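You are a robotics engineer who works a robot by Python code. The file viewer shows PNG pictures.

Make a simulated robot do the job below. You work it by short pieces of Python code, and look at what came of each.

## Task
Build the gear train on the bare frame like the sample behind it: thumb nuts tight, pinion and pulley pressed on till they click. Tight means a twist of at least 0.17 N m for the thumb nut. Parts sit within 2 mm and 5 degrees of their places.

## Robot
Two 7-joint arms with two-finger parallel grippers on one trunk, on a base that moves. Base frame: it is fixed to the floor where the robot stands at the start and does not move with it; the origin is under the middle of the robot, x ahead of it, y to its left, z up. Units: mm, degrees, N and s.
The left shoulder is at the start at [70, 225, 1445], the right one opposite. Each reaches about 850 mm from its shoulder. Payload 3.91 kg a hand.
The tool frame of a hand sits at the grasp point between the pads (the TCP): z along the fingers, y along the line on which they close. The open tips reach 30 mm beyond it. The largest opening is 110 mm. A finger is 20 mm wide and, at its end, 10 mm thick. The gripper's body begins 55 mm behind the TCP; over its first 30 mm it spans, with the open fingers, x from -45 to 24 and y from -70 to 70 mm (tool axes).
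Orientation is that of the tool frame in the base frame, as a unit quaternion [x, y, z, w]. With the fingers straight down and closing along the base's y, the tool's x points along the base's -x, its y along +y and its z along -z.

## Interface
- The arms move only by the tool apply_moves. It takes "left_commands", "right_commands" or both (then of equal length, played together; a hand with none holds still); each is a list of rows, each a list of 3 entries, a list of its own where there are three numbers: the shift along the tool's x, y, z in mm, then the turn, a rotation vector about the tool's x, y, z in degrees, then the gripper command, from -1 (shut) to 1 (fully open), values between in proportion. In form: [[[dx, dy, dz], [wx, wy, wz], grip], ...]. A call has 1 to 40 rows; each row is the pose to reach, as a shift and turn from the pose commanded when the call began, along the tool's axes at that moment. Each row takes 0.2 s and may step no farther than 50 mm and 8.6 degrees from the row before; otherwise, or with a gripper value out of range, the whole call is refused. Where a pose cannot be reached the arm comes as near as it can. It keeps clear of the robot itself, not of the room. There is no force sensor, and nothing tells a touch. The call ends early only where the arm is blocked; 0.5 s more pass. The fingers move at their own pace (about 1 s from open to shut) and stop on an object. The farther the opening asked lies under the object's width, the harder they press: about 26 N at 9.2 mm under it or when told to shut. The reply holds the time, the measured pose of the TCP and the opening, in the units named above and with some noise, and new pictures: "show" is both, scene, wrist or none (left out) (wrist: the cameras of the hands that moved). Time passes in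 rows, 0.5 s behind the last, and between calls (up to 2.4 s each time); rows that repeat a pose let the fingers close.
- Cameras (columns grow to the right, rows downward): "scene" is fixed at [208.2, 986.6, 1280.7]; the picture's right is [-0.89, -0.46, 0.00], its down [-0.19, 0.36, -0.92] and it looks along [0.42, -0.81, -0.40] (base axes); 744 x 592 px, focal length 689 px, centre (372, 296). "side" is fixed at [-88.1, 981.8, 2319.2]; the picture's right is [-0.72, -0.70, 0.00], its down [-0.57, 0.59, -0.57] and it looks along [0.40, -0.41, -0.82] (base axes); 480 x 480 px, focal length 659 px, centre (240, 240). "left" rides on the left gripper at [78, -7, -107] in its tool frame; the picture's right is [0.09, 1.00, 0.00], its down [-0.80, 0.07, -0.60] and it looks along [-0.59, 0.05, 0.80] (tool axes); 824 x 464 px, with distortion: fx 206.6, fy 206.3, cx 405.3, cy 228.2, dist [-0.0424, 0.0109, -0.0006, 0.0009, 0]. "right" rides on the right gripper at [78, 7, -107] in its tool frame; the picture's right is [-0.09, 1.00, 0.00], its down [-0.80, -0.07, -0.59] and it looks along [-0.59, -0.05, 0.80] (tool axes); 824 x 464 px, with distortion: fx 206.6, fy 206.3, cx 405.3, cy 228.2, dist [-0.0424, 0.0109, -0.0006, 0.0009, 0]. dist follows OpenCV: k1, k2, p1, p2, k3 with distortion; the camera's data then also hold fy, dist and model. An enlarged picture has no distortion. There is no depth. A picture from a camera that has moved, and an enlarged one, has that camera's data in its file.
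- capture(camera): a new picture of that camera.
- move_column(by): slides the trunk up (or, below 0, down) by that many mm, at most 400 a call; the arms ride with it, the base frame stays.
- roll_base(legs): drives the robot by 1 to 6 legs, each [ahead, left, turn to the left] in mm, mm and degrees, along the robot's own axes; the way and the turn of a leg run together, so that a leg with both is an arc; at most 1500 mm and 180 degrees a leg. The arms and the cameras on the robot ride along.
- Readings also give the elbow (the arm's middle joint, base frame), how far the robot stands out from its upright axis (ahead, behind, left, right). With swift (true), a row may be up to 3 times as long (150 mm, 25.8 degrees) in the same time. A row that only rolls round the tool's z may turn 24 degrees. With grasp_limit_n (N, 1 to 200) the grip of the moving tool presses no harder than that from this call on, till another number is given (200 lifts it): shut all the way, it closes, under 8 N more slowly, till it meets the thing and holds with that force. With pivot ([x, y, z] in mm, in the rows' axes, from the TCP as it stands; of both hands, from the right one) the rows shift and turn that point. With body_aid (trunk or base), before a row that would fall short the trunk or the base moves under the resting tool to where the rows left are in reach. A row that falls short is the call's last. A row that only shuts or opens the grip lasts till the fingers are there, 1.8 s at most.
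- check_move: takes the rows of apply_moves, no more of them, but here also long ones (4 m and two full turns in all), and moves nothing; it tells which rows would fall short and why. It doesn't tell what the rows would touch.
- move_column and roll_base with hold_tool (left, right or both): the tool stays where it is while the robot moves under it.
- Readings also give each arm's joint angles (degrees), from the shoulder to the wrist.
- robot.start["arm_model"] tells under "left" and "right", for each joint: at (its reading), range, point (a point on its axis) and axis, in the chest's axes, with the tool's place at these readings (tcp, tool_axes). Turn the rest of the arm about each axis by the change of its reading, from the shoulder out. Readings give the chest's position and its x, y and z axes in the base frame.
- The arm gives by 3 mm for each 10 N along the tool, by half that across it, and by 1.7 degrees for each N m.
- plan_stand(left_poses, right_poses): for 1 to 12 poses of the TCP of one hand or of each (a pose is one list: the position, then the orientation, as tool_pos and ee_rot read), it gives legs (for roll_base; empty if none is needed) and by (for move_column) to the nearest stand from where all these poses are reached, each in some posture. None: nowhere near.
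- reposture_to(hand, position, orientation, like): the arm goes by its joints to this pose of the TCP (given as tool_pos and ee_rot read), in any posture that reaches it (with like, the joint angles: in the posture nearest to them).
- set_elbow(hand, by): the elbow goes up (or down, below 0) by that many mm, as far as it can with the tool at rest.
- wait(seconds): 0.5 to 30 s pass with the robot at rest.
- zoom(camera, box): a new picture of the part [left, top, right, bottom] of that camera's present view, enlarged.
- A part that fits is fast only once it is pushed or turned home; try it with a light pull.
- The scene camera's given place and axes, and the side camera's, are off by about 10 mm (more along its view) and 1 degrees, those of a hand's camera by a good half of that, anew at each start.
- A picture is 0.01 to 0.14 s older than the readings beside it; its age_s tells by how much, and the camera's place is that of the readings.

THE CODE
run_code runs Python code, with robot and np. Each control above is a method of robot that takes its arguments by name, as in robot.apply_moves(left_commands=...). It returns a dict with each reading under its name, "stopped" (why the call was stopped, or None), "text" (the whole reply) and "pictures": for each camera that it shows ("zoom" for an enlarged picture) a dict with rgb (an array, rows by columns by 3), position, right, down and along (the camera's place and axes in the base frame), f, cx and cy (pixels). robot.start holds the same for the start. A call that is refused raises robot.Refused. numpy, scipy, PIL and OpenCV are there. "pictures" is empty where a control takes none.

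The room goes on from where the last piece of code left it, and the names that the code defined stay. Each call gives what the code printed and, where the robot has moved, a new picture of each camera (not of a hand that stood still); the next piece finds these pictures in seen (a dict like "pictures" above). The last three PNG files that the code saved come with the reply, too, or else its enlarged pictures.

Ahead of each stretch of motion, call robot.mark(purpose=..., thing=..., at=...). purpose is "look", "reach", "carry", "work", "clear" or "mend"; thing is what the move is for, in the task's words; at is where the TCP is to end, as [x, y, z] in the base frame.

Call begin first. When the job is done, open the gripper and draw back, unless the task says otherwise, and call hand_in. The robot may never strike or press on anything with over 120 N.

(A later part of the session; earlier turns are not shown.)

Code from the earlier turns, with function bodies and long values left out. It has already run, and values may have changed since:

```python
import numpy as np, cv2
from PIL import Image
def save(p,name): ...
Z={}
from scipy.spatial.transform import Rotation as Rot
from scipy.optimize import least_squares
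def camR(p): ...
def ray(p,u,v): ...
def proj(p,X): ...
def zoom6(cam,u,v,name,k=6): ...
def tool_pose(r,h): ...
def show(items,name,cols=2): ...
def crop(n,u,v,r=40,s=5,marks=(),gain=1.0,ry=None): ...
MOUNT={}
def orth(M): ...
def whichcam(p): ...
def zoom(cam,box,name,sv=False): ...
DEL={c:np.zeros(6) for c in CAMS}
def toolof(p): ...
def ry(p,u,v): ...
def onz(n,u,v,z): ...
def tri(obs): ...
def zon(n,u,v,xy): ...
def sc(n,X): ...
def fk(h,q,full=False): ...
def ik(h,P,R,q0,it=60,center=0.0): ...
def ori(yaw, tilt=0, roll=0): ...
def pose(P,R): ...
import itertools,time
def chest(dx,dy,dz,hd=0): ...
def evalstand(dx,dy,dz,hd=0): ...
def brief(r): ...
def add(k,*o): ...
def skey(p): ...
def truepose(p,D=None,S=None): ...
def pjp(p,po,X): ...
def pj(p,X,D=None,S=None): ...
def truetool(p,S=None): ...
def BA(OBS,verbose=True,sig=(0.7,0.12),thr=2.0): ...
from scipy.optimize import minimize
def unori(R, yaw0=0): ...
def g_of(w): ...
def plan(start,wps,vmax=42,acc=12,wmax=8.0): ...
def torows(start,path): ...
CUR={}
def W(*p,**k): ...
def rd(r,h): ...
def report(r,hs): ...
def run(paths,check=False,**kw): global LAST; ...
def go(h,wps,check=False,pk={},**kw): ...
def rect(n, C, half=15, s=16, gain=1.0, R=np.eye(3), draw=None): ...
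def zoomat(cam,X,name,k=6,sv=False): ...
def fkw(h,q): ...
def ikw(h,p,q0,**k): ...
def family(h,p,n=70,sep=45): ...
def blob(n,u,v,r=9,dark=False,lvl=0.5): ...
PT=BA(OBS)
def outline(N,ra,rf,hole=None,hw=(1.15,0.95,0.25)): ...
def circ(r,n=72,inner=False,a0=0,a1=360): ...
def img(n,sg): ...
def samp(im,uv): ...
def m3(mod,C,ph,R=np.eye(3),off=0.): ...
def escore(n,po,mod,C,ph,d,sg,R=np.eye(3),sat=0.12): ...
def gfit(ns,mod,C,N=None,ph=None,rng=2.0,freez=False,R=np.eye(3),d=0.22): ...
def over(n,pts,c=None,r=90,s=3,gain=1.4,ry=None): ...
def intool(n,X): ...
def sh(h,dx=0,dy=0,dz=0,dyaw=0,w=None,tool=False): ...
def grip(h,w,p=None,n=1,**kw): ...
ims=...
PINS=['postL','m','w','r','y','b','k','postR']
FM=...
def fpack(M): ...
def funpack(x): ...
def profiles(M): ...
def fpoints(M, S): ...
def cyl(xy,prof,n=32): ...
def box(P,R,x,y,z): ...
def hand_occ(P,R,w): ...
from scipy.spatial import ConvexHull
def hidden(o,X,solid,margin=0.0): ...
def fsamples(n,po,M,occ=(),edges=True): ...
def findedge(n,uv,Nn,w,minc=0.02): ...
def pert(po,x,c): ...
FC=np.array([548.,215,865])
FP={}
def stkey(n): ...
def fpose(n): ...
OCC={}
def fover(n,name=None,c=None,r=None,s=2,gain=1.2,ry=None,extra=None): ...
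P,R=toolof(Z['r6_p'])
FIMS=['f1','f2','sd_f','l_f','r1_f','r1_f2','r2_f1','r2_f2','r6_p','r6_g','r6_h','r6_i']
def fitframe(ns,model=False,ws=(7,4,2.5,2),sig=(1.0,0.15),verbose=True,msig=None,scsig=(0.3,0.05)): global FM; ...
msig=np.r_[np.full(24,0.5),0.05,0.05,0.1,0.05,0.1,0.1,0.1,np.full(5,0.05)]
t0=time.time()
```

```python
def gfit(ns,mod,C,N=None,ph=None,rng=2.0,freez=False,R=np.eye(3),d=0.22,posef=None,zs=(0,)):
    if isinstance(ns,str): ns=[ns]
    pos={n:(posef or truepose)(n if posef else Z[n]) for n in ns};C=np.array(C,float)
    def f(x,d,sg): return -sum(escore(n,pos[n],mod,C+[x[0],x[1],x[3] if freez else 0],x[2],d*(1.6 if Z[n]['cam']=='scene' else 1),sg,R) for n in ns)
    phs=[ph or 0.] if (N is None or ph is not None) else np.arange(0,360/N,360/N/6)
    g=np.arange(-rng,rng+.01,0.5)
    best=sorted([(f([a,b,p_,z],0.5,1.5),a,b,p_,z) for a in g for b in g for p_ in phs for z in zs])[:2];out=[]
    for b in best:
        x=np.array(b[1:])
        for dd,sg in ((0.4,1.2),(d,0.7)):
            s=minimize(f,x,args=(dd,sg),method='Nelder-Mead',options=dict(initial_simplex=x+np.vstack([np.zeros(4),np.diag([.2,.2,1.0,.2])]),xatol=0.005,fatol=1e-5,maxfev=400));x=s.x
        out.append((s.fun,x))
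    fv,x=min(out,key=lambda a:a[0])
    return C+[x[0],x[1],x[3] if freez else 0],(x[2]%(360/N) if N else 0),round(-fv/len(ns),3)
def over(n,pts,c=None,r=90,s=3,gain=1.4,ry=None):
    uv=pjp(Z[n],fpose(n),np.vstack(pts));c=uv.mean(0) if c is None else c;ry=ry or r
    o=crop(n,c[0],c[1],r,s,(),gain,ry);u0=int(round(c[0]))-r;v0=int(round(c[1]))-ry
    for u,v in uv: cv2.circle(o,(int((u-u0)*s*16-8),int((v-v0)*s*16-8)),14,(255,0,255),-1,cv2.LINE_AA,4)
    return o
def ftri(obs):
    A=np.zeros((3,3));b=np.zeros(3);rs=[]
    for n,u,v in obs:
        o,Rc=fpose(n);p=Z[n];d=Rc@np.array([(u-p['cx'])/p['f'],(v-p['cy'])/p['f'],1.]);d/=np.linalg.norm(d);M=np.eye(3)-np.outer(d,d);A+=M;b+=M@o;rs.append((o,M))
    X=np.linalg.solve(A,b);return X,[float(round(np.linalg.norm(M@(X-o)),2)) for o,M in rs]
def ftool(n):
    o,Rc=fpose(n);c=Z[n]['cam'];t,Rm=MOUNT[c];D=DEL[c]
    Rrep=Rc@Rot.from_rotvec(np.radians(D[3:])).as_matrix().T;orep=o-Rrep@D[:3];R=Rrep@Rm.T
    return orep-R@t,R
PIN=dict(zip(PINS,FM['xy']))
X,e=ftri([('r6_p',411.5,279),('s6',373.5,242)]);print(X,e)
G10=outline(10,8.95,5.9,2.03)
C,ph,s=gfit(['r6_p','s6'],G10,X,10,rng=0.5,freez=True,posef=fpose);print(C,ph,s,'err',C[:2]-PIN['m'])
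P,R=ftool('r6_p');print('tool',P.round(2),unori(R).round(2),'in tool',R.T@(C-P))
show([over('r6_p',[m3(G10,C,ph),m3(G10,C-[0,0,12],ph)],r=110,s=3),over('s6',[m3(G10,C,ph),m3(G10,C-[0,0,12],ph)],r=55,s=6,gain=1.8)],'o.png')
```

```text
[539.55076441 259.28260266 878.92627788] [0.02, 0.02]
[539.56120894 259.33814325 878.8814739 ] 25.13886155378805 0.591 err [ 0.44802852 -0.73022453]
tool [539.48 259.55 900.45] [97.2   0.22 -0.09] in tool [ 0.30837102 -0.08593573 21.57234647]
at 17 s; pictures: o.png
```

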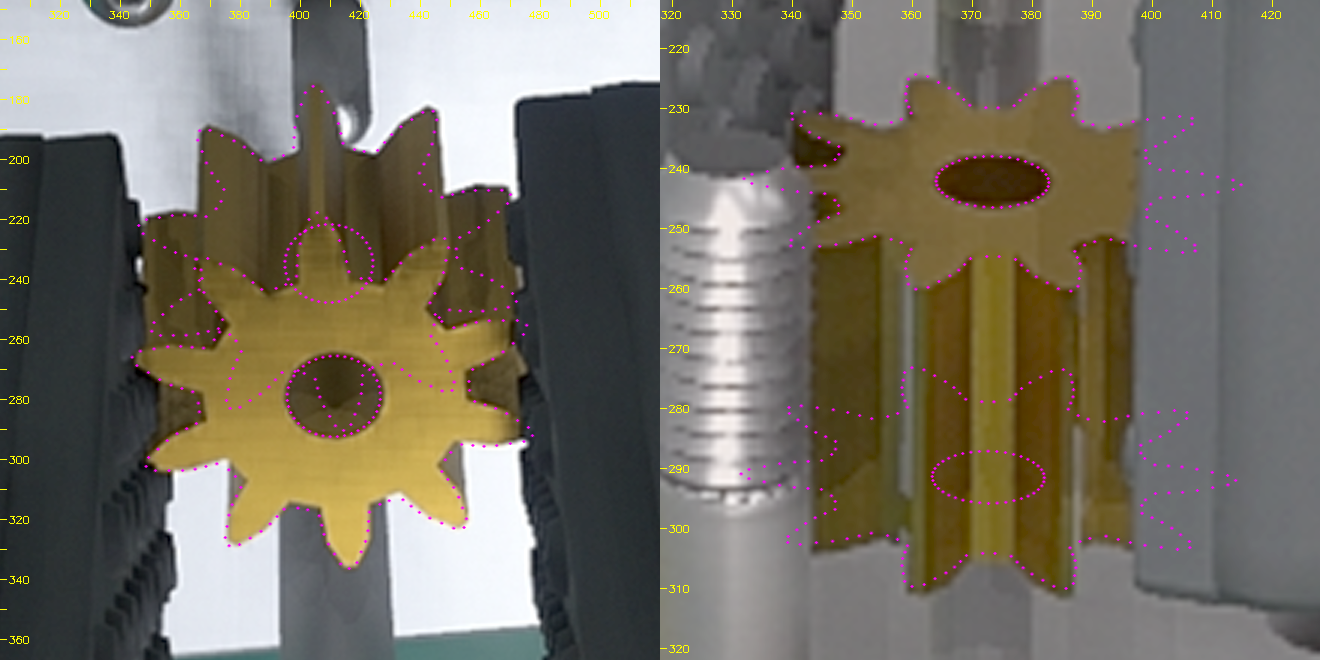

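```python
r=go('right',[W(sh('right',-0.45,0.73,-15.7),v=8)])
NST=[6]
def station(h,occ_part=None,w=17,extra=(),targets=None,scene_at=None,verbose=True):
    """zooms of the hand camera round the tool and along the frame, a scene zoom; fits the hand camera to the frame"""
    NST[0]+=1;b=f'{h[0]}{NST[0]}';ns=[]
    P=CUR[h][:3];R=ori(*CUR[h][3:6])
    zoomat(h,P+R@[0,0,27],b+'p',6);ns.append(b+'p')
    for i,(X,k) in enumerate(targets if targets is not None else [(P+R@[40,0,0]*[1,1,0],4.5),(P+R@[90,0,0]*[1,1,0],3.5)]):
        X=np.array(X,float)
        if targets is None: X[2]=866
        zoomat(h,X,b+'f%d'%i,k);ns.append(b+'f%d'%i)
    zoomat('scene',scene_at if scene_at is not None else P+R@[0,0,30],b+'s',6)
    Pt,Rt=toolof(Z[b+'p'])
    occ=hand_occ(Pt,Rt,w)+list(extra)+list(PLACED)
    if occ_part: occ+=[cyl(Pt[:2]+(Rt@[0,0,27])[:2],[(r_,Pt[2]-z0),(r_,Pt[2]-z1)]) for r_,z0,z1 in occ_part]
    for n in ns+[b+'s']: OCC[n]=occ
    fitframe(ns,verbose=verbose,ws=(10,6,4,2.5,2))
    return b
PLACED=[]
b=station('right',[(9.5,20,35)])
P,R=ftool(b+'p');C,ph,s=gfit([b+'p',b+'s'],G10,P+R@[0.31,-0.09,21.57],10,rng=0.5,freez=True,posef=fpose);print(C,ph,s,'err',C[:2]-PIN['m'],'tool',P.round(2),unori(R).round(2),R.T@(C-P))
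show([over(b+'p',[m3(G10,C,ph)],r=110,s=3),over(b+'s',[m3(G10,C,ph),m3(circ(2),np.r_[PIN['m'],849.2],0)],r=55,s=6,gain=1.8)],'o.png')
```

```text
right t 18.1 cmd [539.1 260.3 885.3  97.4   0.    0.    0. ] read-cmd [-0.5 -1.1 -0.9 -0.3  0.1  0.1] w 16.0 q [69.1, -12.8, -118.6, 94.2, -67.6, -22.3, 101.0] elb [665.4, 24.0, 1253.8] chest z 1363.5
('right', 542.3, 182.2, 991.9) [ 0.62 -1.22  0.67  0.11  0.07  0.05]
{'r7p': (146, 0.15), 'r7f0': (207, 0.19), 'r7f1': (137, 0.19)}
[540.3372906  259.09733629 864.26019858] 25.009343192533503 0.539 err [ 1.22411018 -0.97103149] tool [540.26 259.35 885.78] [97.15  0.19 -0.02] [ 0.32714383 -0.0593881  21.51487821]
at 18 s; pictures: scene, right, side, o.png
```

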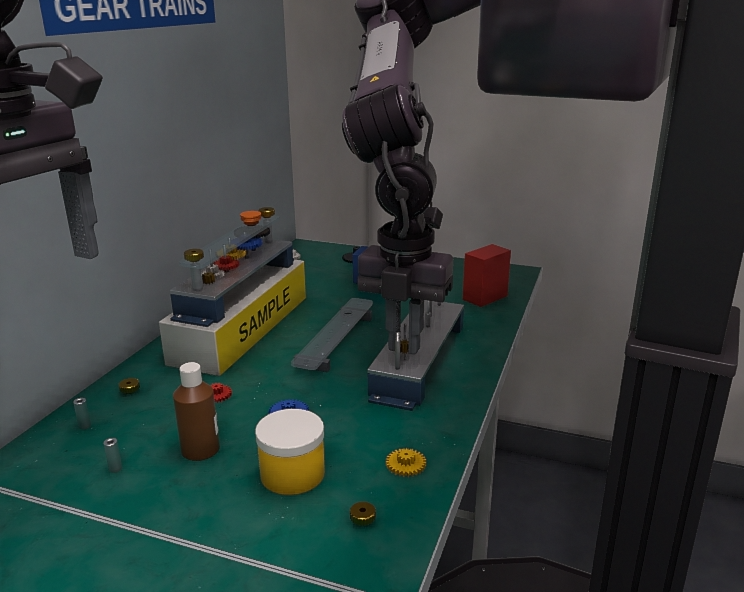

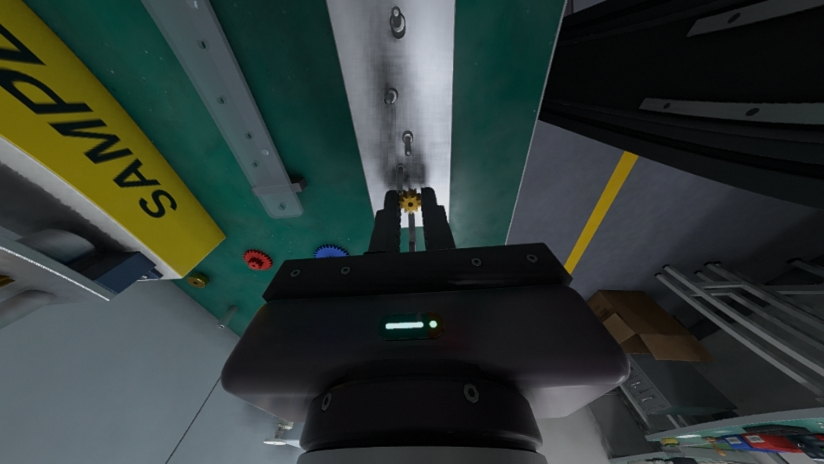

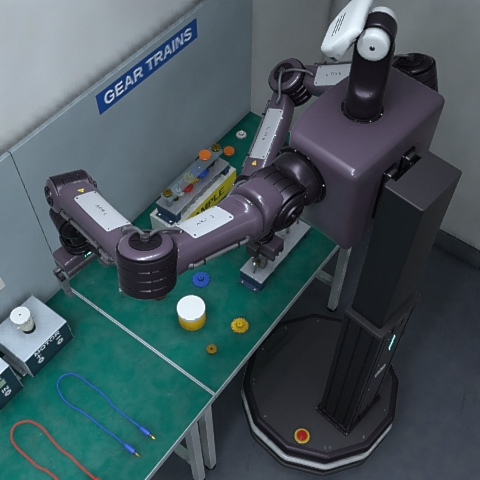

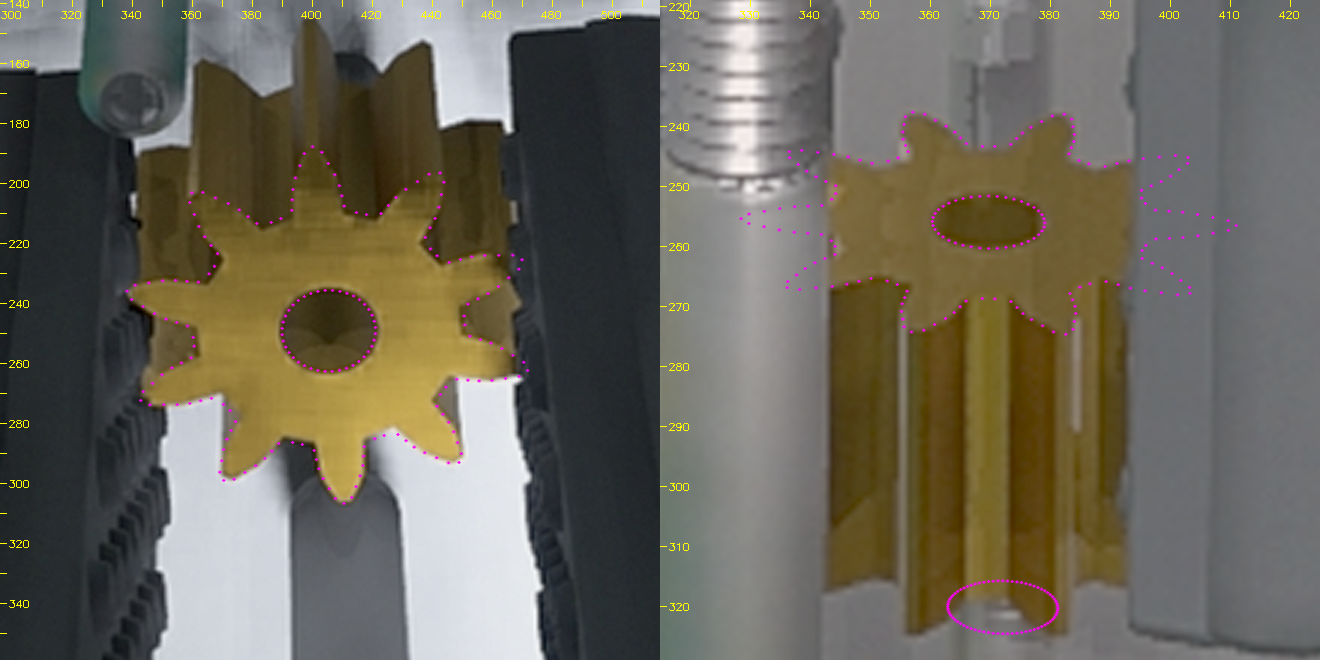

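```python
def meas(h,mod,N,tin,pin,occ,w=17,rng=0.5,sv=True,verbose=False,zs=(0,),cams='ps',**k):
    b=station(h,occ,w,verbose=verbose,**k)
    P,R=ftool(b+'p');C,ph,s=gfit([b+c for c in cams],mod,P+R@np.array(tin),N,rng=rng,freez=True,posef=fpose,zs=zs)
    print(b,'C',C.round(2),'ph',round(ph,1),s,'err',(C[:2]-PIN[pin]).round(2),'| tool',P.round(2),unori(R,CUR[h][3]).round(2),'tool-cmd',(P-CUR[h][:3]).round(2),'in',(R.T@(C-P)).round(2))
    if sv: show([over(b+'p',[m3(mod,C,ph)],r=165,s=2),over(b+'s',[m3(mod,C,ph)],r=110,s=3,gain=1.6)],'o.png')
    return b,C,ph
b,C,ph=meas('right',G10,10,[.3,-.08,21.55],'m',[(9.5,20,35)],sv=False)
print(Z[b+'p']['position'],Z['r7p']['position'])
```

```text
r8 C [540.34 259.09 864.26] ph 25.1 0.539 err [ 1.22 -0.97] | tool [540.26 259.34 885.78] [97.15  0.19 -0.03] tool-cmd [ 1.18 -0.99  0.48] in [ 0.33 -0.06 21.52]
[542.3 182.2 991.9] [542.3 182.2 991.9]
at 18 s; pictures: 115_zoom.png, 117_zoom.png, 119_zoom.png
```

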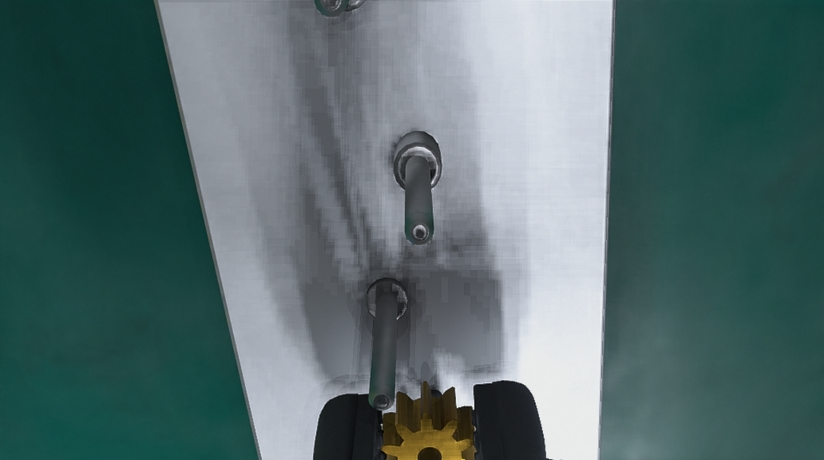

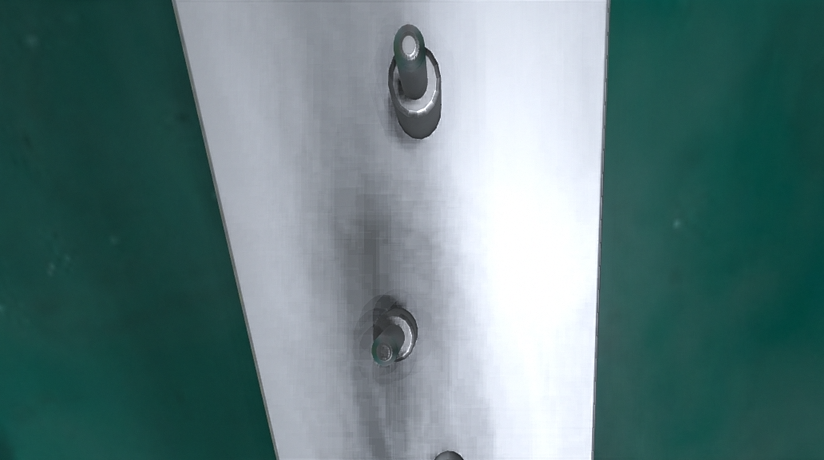

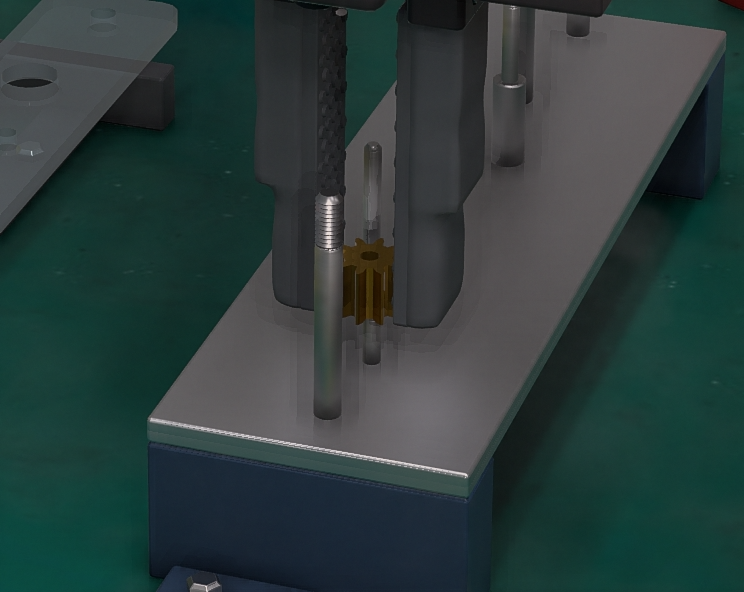

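```python
r=go('right',[W(sh('right',-1.22,0.97,-1.3),v=2)])
b,C,ph=meas('right',G10,10,[.3,-.08,21.55],'m',[(9.5,20,35)])
```

```text
right t 18.6 cmd [537.9 261.3 884.   97.4   0.    0.    0. ] read-cmd [-0.2 -0.5 -0.2 -0.2  0.2  0. ] w 16.0 q [68.9, -13.0, -118.6, 94.0, -67.5, -22.3, 101.1] elb [667.0, 23.6, 1253.1] chest z 1363.5
r9 C [539.05 261.02 863.82] ph 25.0 0.534 err [-0.07  0.95] | tool [538.82 261.77 884.64] [96.99  0.04  0.21] tool-cmd [0.97 0.48 0.64] in [ 0.79 -0.06 20.82]
at 19 s; pictures: scene, side, o.png
```

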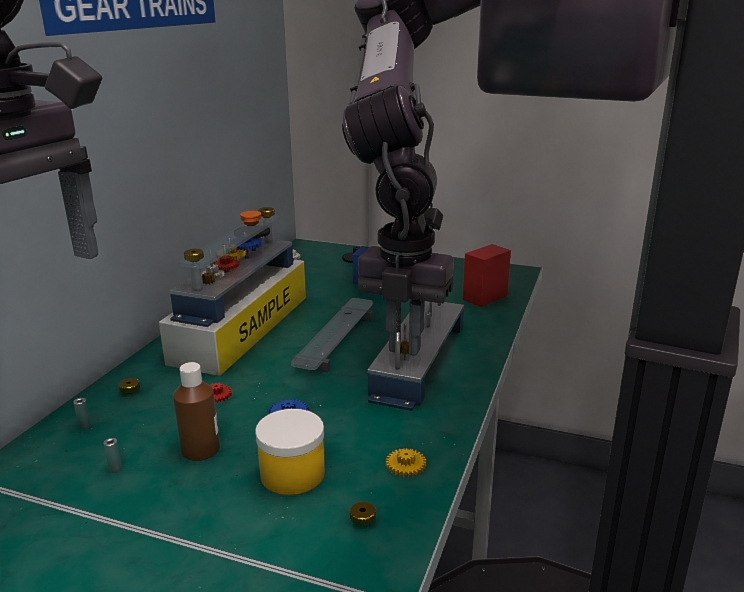

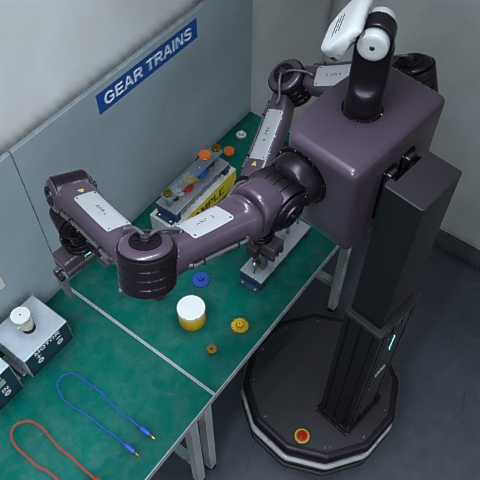

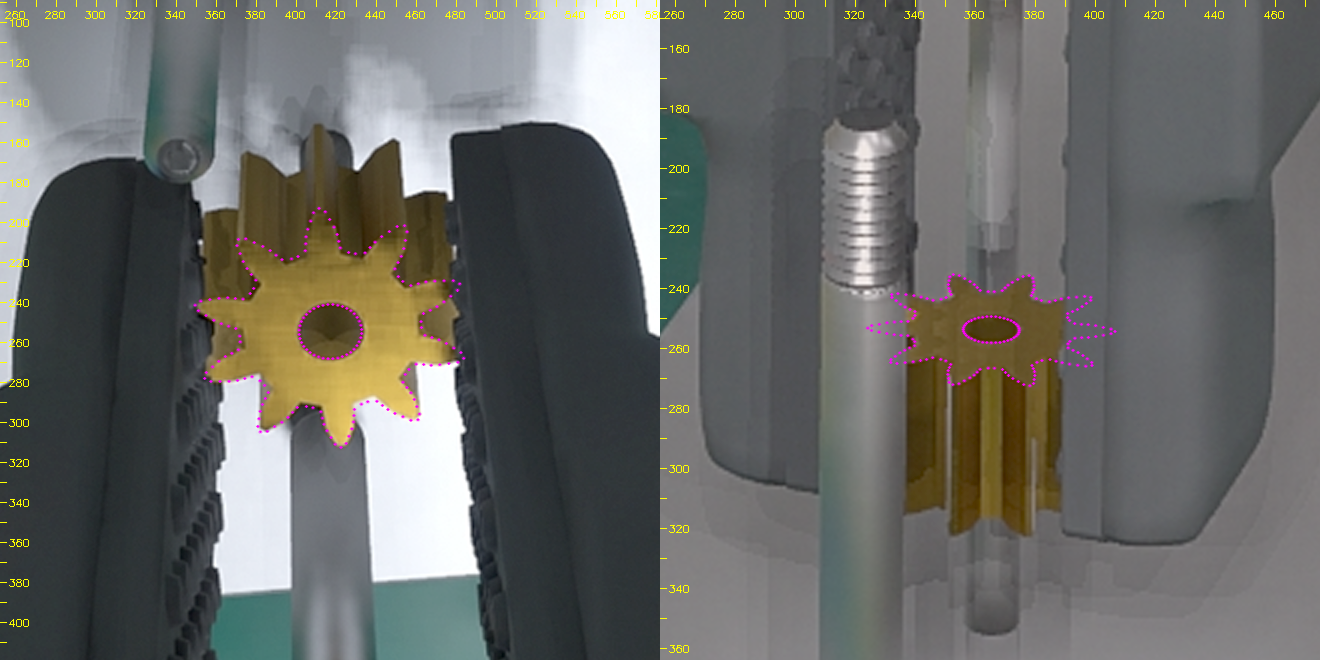

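```python
def tipviews(b,pins='wry'):
    ims=[]
    for n in [k for k in Z if k.startswith(b) and k[len(b)] in 'pf']:
        for k in pins:
            uv=pjp(Z[n],fpose(n),np.r_[PIN[k],881 if k in 'wrybk' else 892])
            if 10<uv[0]<814 and 10<uv[1]<450: ims.append(fover(n,None,tuple(uv),35,4))
    return ims
show(tipviews('r9','wryb')[:4]+tipviews('r8','wryb')[:4],'o.png',4)
print(Z['r9p']['position'])
```

```text
[540.7 183.6 990.8]
at 19 s; pictures: o.png
```

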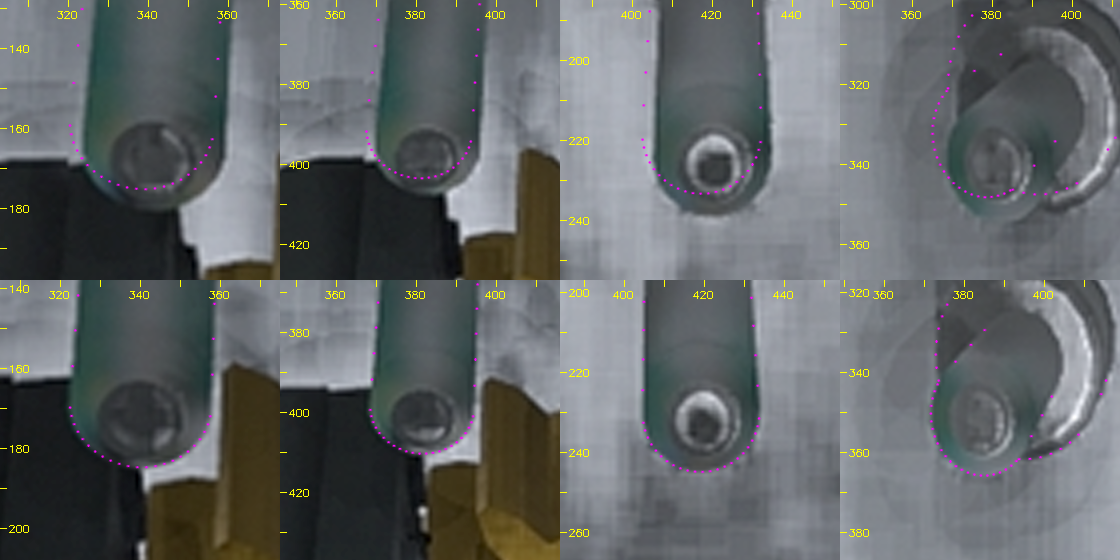

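```python
def coarse(ns,rng=3.0,step=0.25,zs=np.arange(-2.5,2.6,0.5)):
    g=np.arange(-rng,rng+.01,step);T=np.array([(a,b,c) for a in g for b in g for c in zs]);tot=np.zeros(len(T));cnt=0
    base=truepose(Z[ns[0]])
    for n in ns:
        S,uv,Nn=fsamples(n,base,FM,OCC.get(n,()))
        if len(S)==0: continue
        X=fpoints(FM,S);J=np.stack([pjp(Z[n],base,X-e*0.1)-uv for e in np.eye(3)],-1)/0.1
        im=img(n,1.2);gy,gx=np.gradient(im,axis=(0,1));H,Wd=im.shape[:2];wt=np.where(S[:,0]<0,0.4,np.where(S[:,1]>=1,1.5,0.6))
        for i in range(len(S)):
            p=uv[i]+T@J[i].T;u=np.clip(p[:,0].astype(int),0,Wd-1);v=np.clip(p[:,1].astype(int),0,H-1)
            e=np.linalg.norm(gx[v,u]*Nn[i,0]+gy[v,u]*Nn[i,1],axis=1);tot+=wt[i]*e/(e+0.06)
        cnt+=wt.sum()
    tot=tot/cnt-0.002*(T**2).sum(1);i=tot.argmax();FP[stkey(ns[0])]=pert(base,np.r_[T[i],0,0,0],FC);return T[i],tot[i]
def station(h,occ_part=None,w=17,extra=(),targets=None,scene_at=None,verbose=True):
    NST[0]+=1;b=f'{h[0]}{NST[0]}';ns=[]
    P=CUR[h][:3];R=ori(*CUR[h][3:6])
    zoomat(h,P+R@[0,0,27],b+'p',6);ns.append(b+'p')
    for i,(X,k) in enumerate(targets if targets is not None else [(P+R@[40,0,0]*[1,1,0],4.5),(P+R@[90,0,0]*[1,1,0],3.5)]):
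        X=np.array(X,float)
        if targets is None: X[2]=866
        zoomat(h,X,b+'f%d'%i,k);ns.append(b+'f%d'%i)
    zoomat('scene',scene_at if scene_at is not None else P+R@[0,0,30],b+'s',6)
    Pt,Rt=toolof(Z[b+'p'])
    occ=hand_occ(Pt,Rt,w)+list(extra)+list(PLACED)
    if occ_part: occ+=[cyl(Pt[:2]+(Rt@[0,0,27])[:2],[(r_,Pt[2]-z0),(r_,Pt[2]-z1)]) for r_,z0,z1 in occ_part]
    for n in ns+[b+'s']: OCC[n]=occ
    c=coarse(ns);fitframe(ns,verbose=False,ws=(4,2.5,2))
    rs=[]
    for n in ns:
        S,uv,Nn=fsamples(n,fpose(n),FM,occ)
        if len(S): e,ok,wt=findedge(n,uv,Nn,3);rs+=list(np.linalg.norm(e-uv,axis=1)[ok])
    print(b,'coarse',c[0],round(c[1],2),'edges',len(rs),'median px',round(float(np.median(rs)),2),'good',round(float(np.mean(np.array(rs)<0.7)),2))
    return b
t0=time.time();FP.pop(stkey('r9p'))
b,C,ph=meas('right',G10,10,[.3,-.08,21.55],'m',[(9.5,20,35)],sv=False);print(time.time()-t0)
show(tipviews(b,'wryb')[:4],'o.png',4)
```

```text
r10 coarse [ 1.5  -1.25  1.  ] 0.48 edges 469 median px 0.2 good 0.87
r10 C [539.14 260.64 863.62] ph 25.1 0.534 err [0.02 0.57] | tool [539.08 260.89 885.15] [97.18  0.25 -0.06] tool-cmd [ 1.23 -0.41  1.15] in [ 0.35 -0.05 21.53]
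7.8612189292907715
at 19 s; pictures: o.png
```

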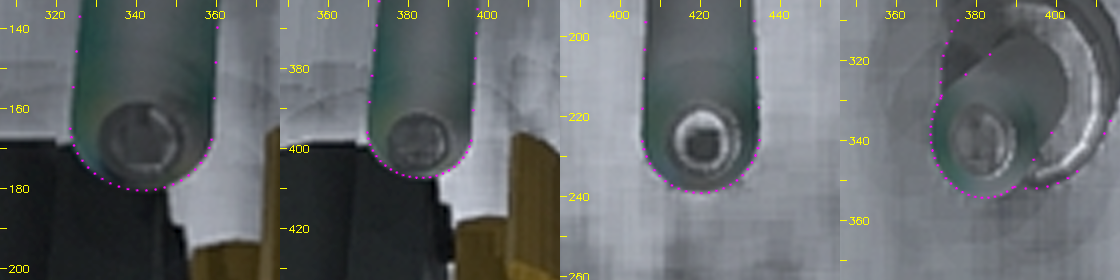

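```python
robot.mark(purpose='work',thing='pinion',at=[539.1,260.1,873])
r=go('right',[W(sh('right',0,-0.35,-6),v=2.5)])
b,C,ph=meas('right',G10,10,[.3,-.08,21.55],'m',[(9.5,20,35)])
```

```text
right t 19.5 cmd [537.9 260.9 878.   97.4   0.    0.    0. ] read-cmd [-0.3 -0.   0.3 -0.2  0.1 -0.1] w 16.0 q [68.3, -13.2, -119.3, 93.1, -66.9, -22.6, 100.3] elb [665.5, 24.4, 1248.2] chest z 1363.5
r11 coarse [ 1.25 -1.    0.  ] 0.51 edges 454 median px 0.22 good 0.83
r11 C [539.04 260.26 857.77] ph 25.4 0.533 err [-0.08  0.2 ] | tool [538.94 260.61 879.17] [97.24  0.14 -0.05] tool-cmd [ 1.09 -0.33  1.17] in [ 0.41 -0.07 21.4 ]
at 19 s; pictures: scene, right, side, o.png
```

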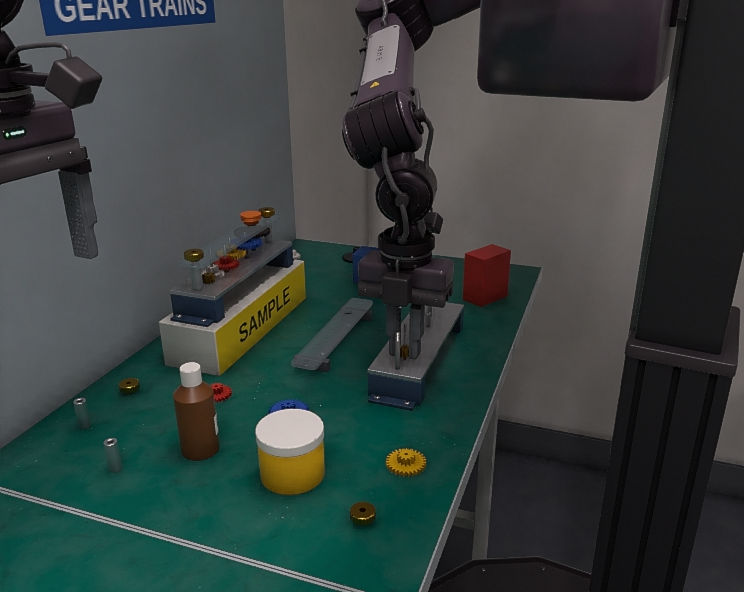

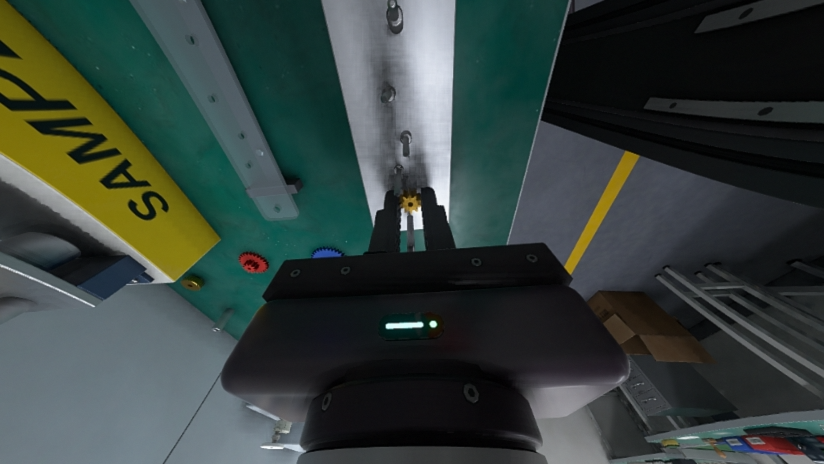

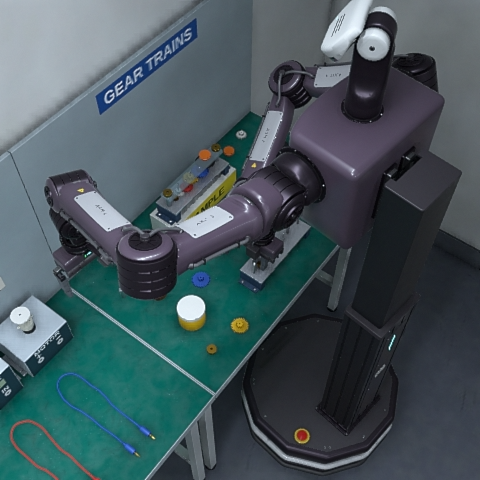

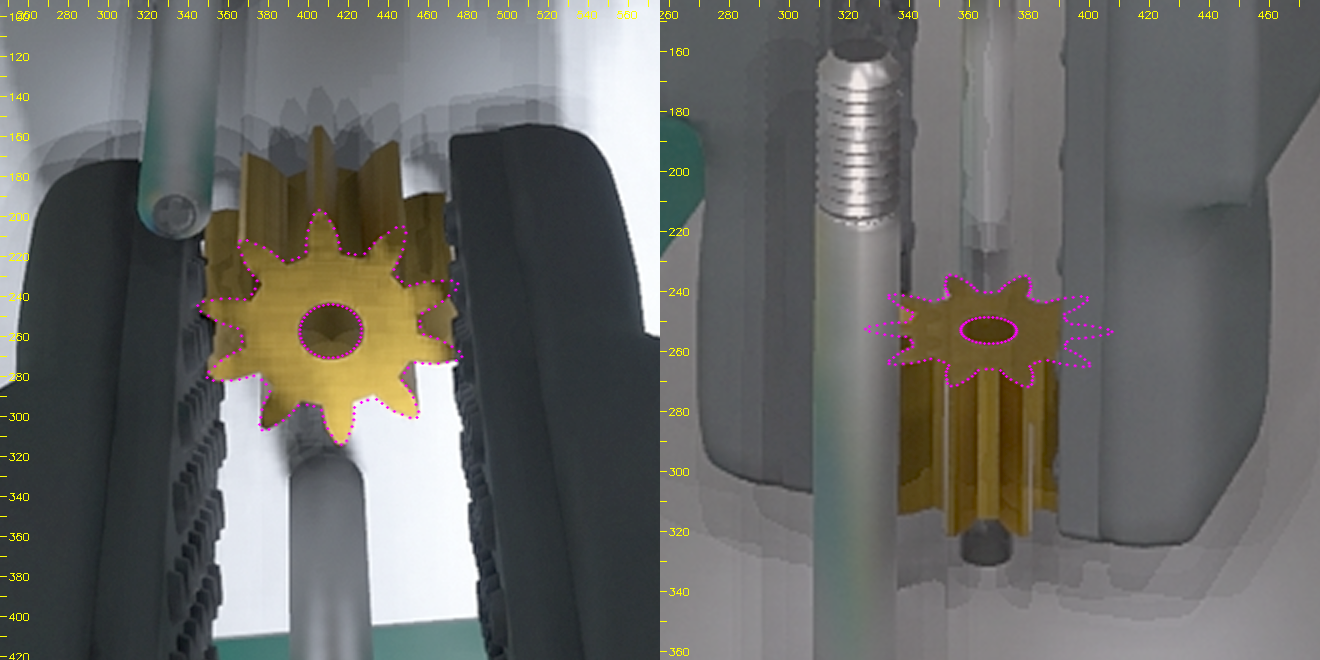

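```python
off=np.array([287.3,37.4])
zw=zon('s_a',332,124.5,PIN['w']+off);zr=zon('s_a',446,85,PIN['r']+off);zy=zon('s_a',489,32,PIN['y']+off);print('tips',zw,zr,zy)
dz=np.mean([zw,zr,zy])-881.06
for nm,n,u,v,k in [('pinion','s_a',315.5,328,'m'),('white','s_a',347,266,'w'),('red','s_a',457,189,'r'),('yellow','s_a',495,99,'y'),('nutL','s_a',194,144,'postL'),('spacerL','s_a',207,248,'postL'),('blue','s_b',289,301,'b'),('pulley','s_b',336.5,122,'k'),('nutR','s_b',466,83,'postR')]:
    z=zon(n,u,v,PIN[k]+off)-dz;print(nm,round(z,2),'above plate',round(z-839.18,2),pj(n,np.r_[PIN[k]+off,z+dz]).round(1))
```

```text
tips 950.7854376353924 950.6845583046293 950.5298787345957
pinion 852.78 above plate 13.6 [315.2 328. ]
white 855.22 above plate 16.04 [346.6 266. ]
red 861.74 above plate 22.56 [456.6 189. ]
yellow 868.24 above plate 29.06 [495.2  99. ]
nutL 894.45 above plate 55.27 [194. 144.]
spacerL 876.29 above plate 37.11 [206.4 248.1]
blue 875.27 above plate 36.09 [289.8 300.9]
pulley 898.81 above plate 59.63 [336.2 122. ]
nutR 894.45 above plate 55.27 [466.8  83. ]
at 19 s; pictures: none, as the robot has not moved
```

```python
r=go('right',[W(sh('right',0,0,-11.5),v=2.5)])
b,C,ph=meas('right',G10,10,[.3,-.08,21.0],'m',[(9.5,18,35)],zs=(-1,0,1))
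```

```text
right t 20.9 cmd [537.9 260.9 866.5  97.4   0.    0.    0. ] read-cmd [-0.5  1.1  5.3 -0.1  0.1  0.1] w 16.1 q [64.7, -11.8, -117.4, 91.2, -68.6, -25.4, 97.4] elb [658.1, 15.3, 1237.2] chest z 1365.6
r12 coarse [ 0.75 -0.75  1.  ] 0.51 edges 454 median px 0.19 good 0.86
r12 C [539.09 260.09 852.59] ph 25.4 0.534 err [-0.02  0.02] | tool [538.98 260.64 873.2 ] [97.28  0.08  0.02] tool-cmd [ 1.13 -0.31  6.7 ] in [ 0.59 -0.04 20.61]
at 21 s; pictures: scene, right, side, o.png
```

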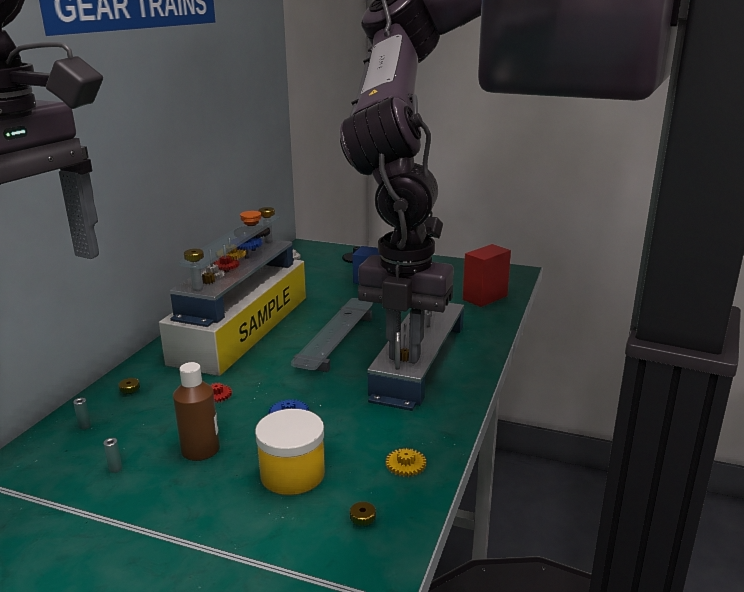

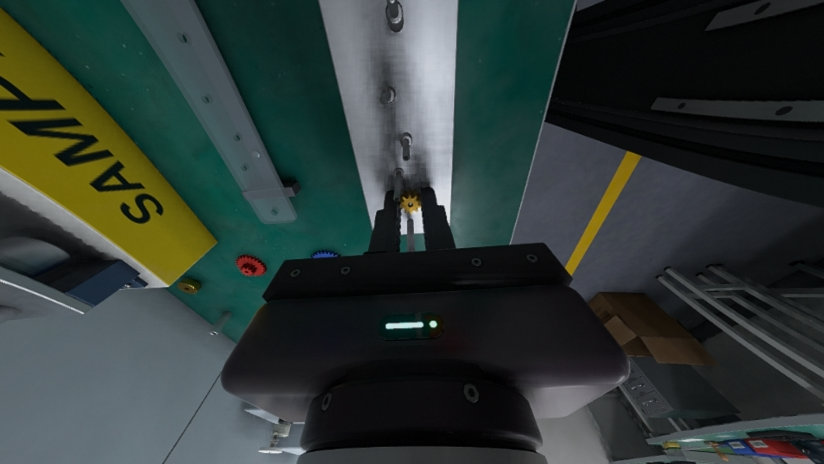

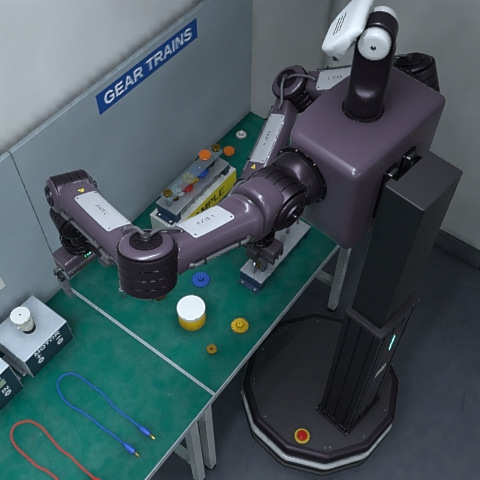

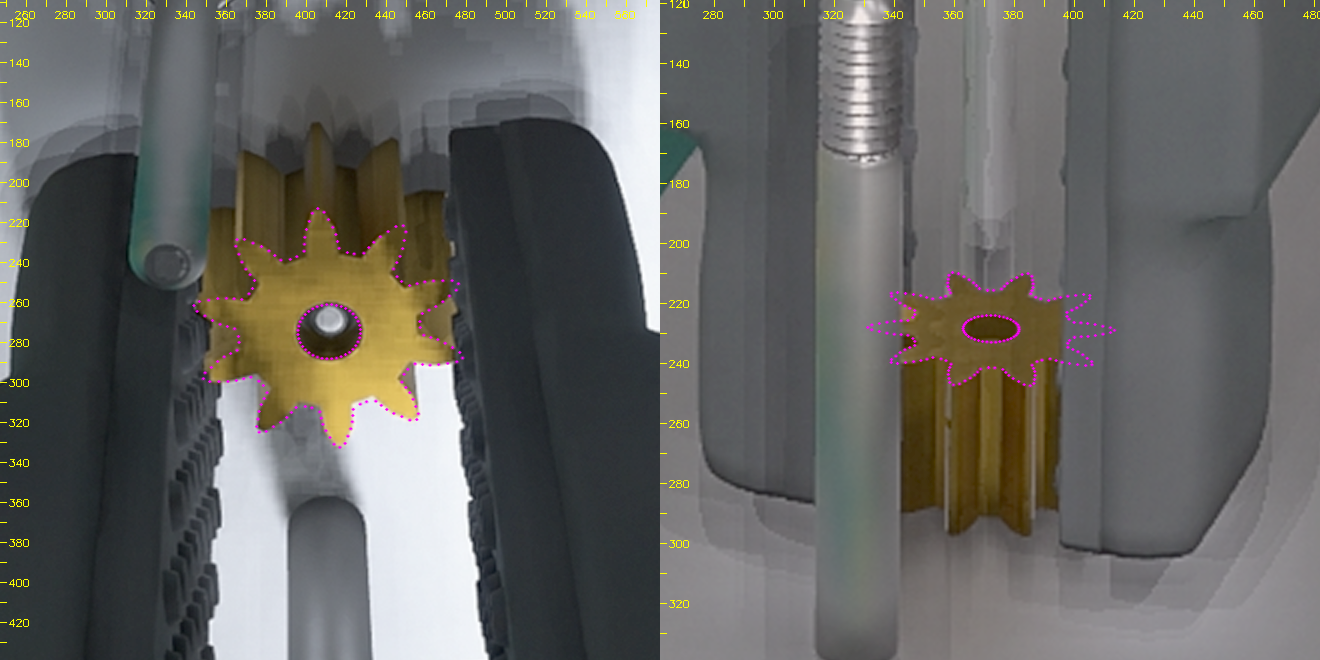

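```python
p=CUR['right'].copy();p[2]=875.2
r=go('right',[W(p,v=3)])
b,C,ph=meas('right',G10,10,[.3,-.08,21.0],'m',[(9.5,18,35)],zs=(-1,0,1))
```

```text
right t 21.6 cmd [537.9 260.9 875.2  97.4   0.    0.    0. ] read-cmd [-0.4  1.  -3.4 -0.2  0.2  0. ] w 16.0 q [64.8, -11.5, -117.3, 91.6, -68.5, -25.5, 97.4] elb [659.1, 14.9, 1233.9] chest z 1364.0
r13 coarse [ 0.75 -0.75  0.5 ] 0.48 edges 448 median px 0.19 good 0.85
r13 C [539.14 260.09 852.58] ph 25.2 0.529 err [0.03 0.03] | tool [539.06 260.57 873.18] [97.23  0.21 -0.09] tool-cmd [ 1.21 -0.38 -2.02] in [ 0.56 -0.05 20.59]
at 22 s; pictures: scene, side, o.png
```

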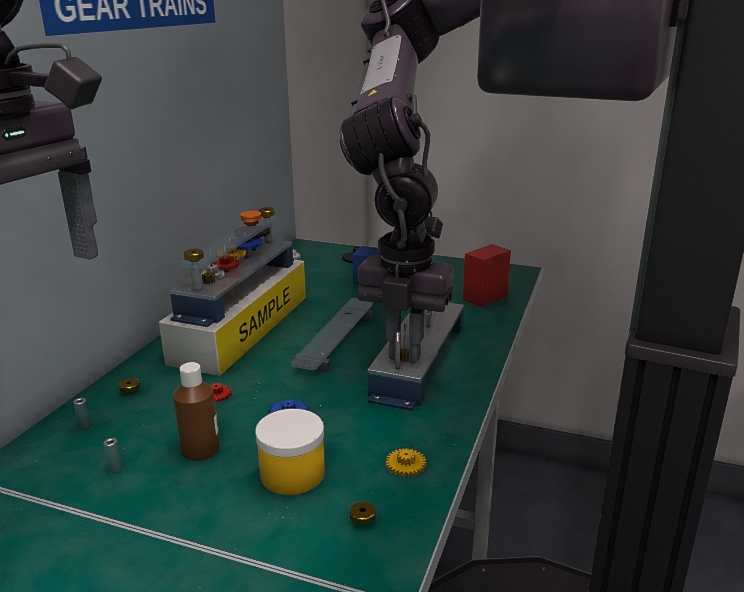

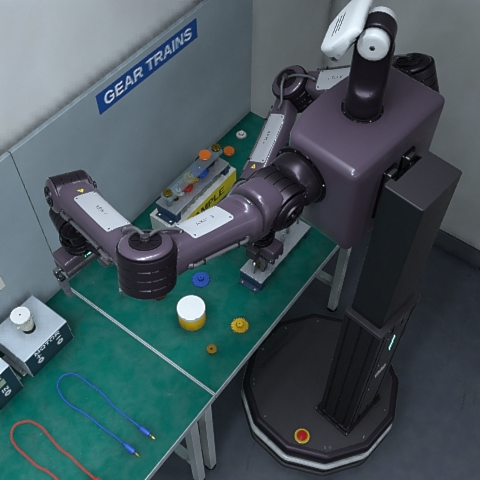

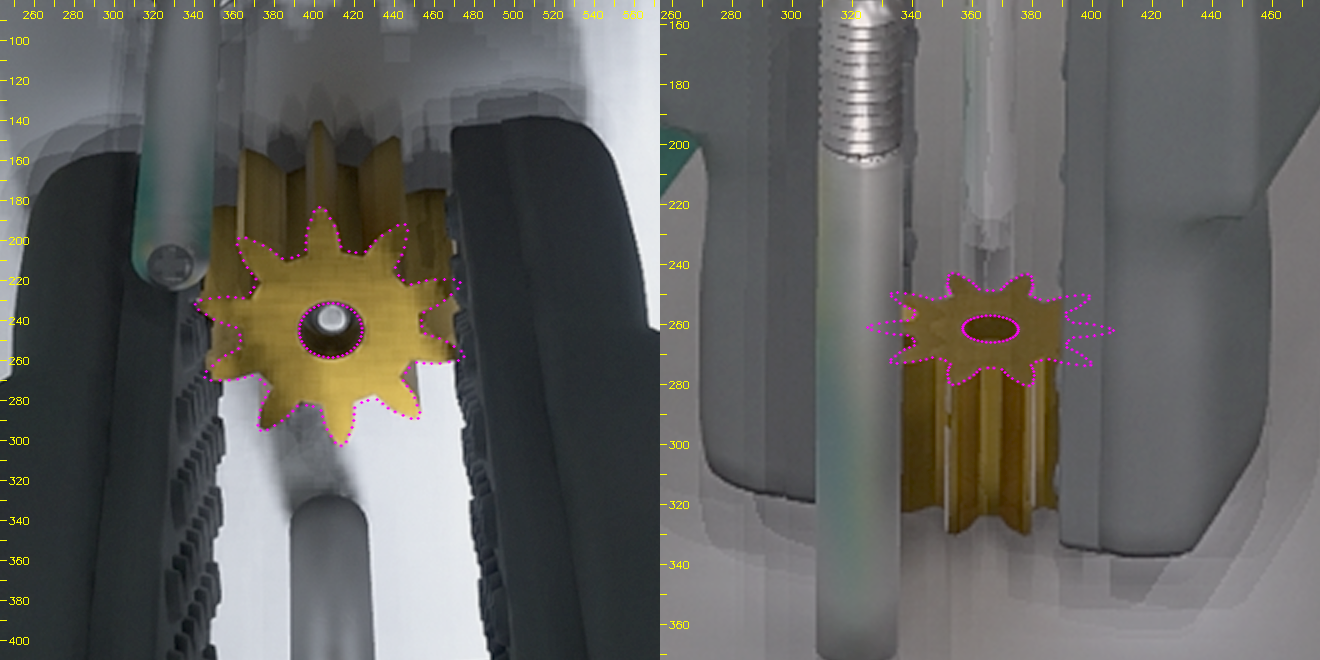

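```python
PINION_PH=25.2
TZ=799.35
G10b=outline(10,8.9,5.85,2.22)
for n in ['r2_w','r3_w','r5_w']:
    C,ph,s=gfit(n,G10b,[943,-79.5,TZ+14],10,rng=2.5);print(n,C.round(2),round(ph,1),s)
    if n=='r5_w':
        best=[]
        for N,ra in [(20,16.1),(20,16.5),(21,16.8),(22,17.3)]:
            c2,p2,s2=gfit(n,outline(N,ra,ra-3.1),C-[0,0,9],N,rng=0.5);print(N,ra,c2.round(2),round(p2,1),s2)
Ck=onz('r5_k',*pj('r5_k',PT['blk_top']),PT['blk_top'][2])
print('wall',onz('r2_w',0,140,TZ),onz('r2_w',560,459,TZ),onz('r3_w',0,214,TZ),onz('r3_w',510,459,TZ))
show([rect('r5_w',C-[0,0,9],20,14),rect('r5_k',PT['blk_top']-[0,0,17],35,8,1.8)],'o.png')
```

```text
r2_w [943.52 -79.88 813.35] 28.7 0.671
r3_w [942.18 -78.6  813.35] 28.8 0.728
r5_w [944.72 -79.87 813.35] 28.8 0.733
20 16.1 [944.72 -79.89 804.35] 10.9 0.586
20 16.5 [944.78 -79.85 804.35] 11.0 0.599
21 16.8 [945.54 -80.25 804.35] 0.6 0.471
22 17.3 [945.31 -81.19 804.35] 3.9 0.406
wall [ 994.01131455 -126.34409151  799.35      ] [972.83957889  28.15190213 799.35      ] [987.55072951 -90.62418232 799.35      ] [975.7790859    0.20595432 799.35      ]
at 22 s; pictures: o.png
```

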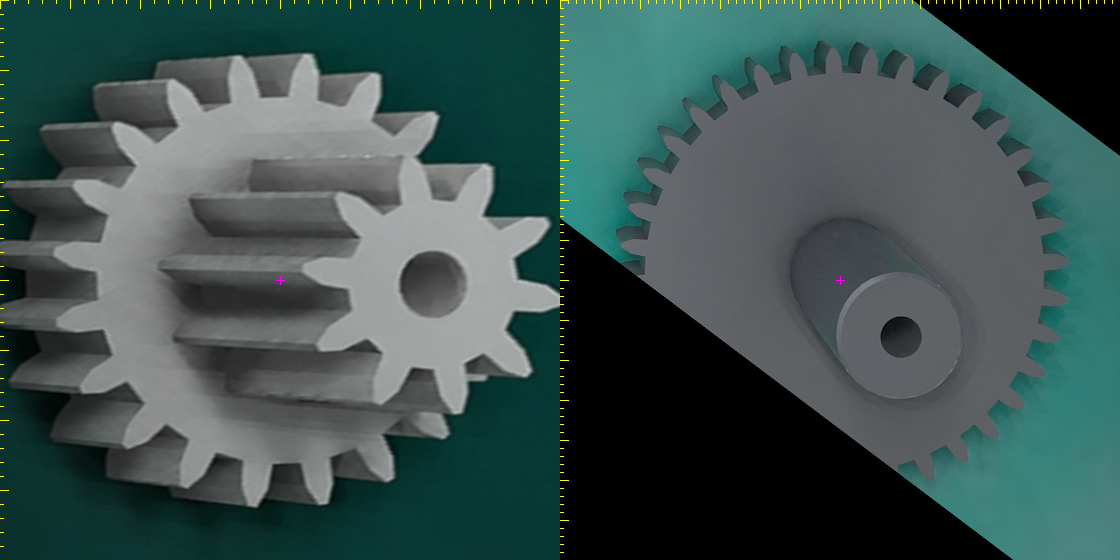

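```python
PLACED.append(cyl(PIN['m'],[(9.3,840),(9.3,853)]))
CUR['right'][:3]+=[0.6,0,1.0]
def above(Xc,yaw,tilt,zc,back=0.,xoff=0.):
    """TCP so that the fingertip centre is on the vertical through Xc at height zc, then drawn back along the fingers"""
    R=ori(yaw,tilt);T=np.r_[Xc[:2],zc]-R@[xoff,0,30+back];return np.r_[T,yaw,tilt,0]
WH=np.array([943.6,-79.5])
g=above(WH+[0.7,0],-7.2,12,807.3);h1=above(WH+[0.7,0],-7.2,12,807.3,18);h2=above(WH+[0.7,0],-7.2,12,807.3,112);print(g.round(1),h1.round(1),h2.round(1))
wps=[W(sh('right',dz=76,w=28),r=25,v=25),W(np.r_[h2,32],r=45),W(np.r_[h1,32],v=25)]
go('right',wps+[W(np.r_[g,32])],check=True)
robot.mark(purpose='clear',thing='pinion',at=sh('right',dz=60)[:3].tolist())
r=grip('right',28,n=1)
```

```text
[938.1 -78.7 836.6  -7.2  12.    0. ] [934.4 -78.2 854.3  -7.2  12.    0. ] [915.  -75.8 946.2  -7.2  12.    0. ]
22 rows; every row is in reach
right t 22.4 cmd [538.5 260.9 876.2  97.4   0.    0.   28. ] read-cmd [-1.4  0.8 -2.4 -0.2  0.2 -0.2] w 27.8 q [64.8, -11.5, -117.1, 91.7, -68.7, -25.4, 97.5] elb [658.6, 15.3, 1233.8] chest z 1364.5
at 22 s; pictures: scene, right, side
```

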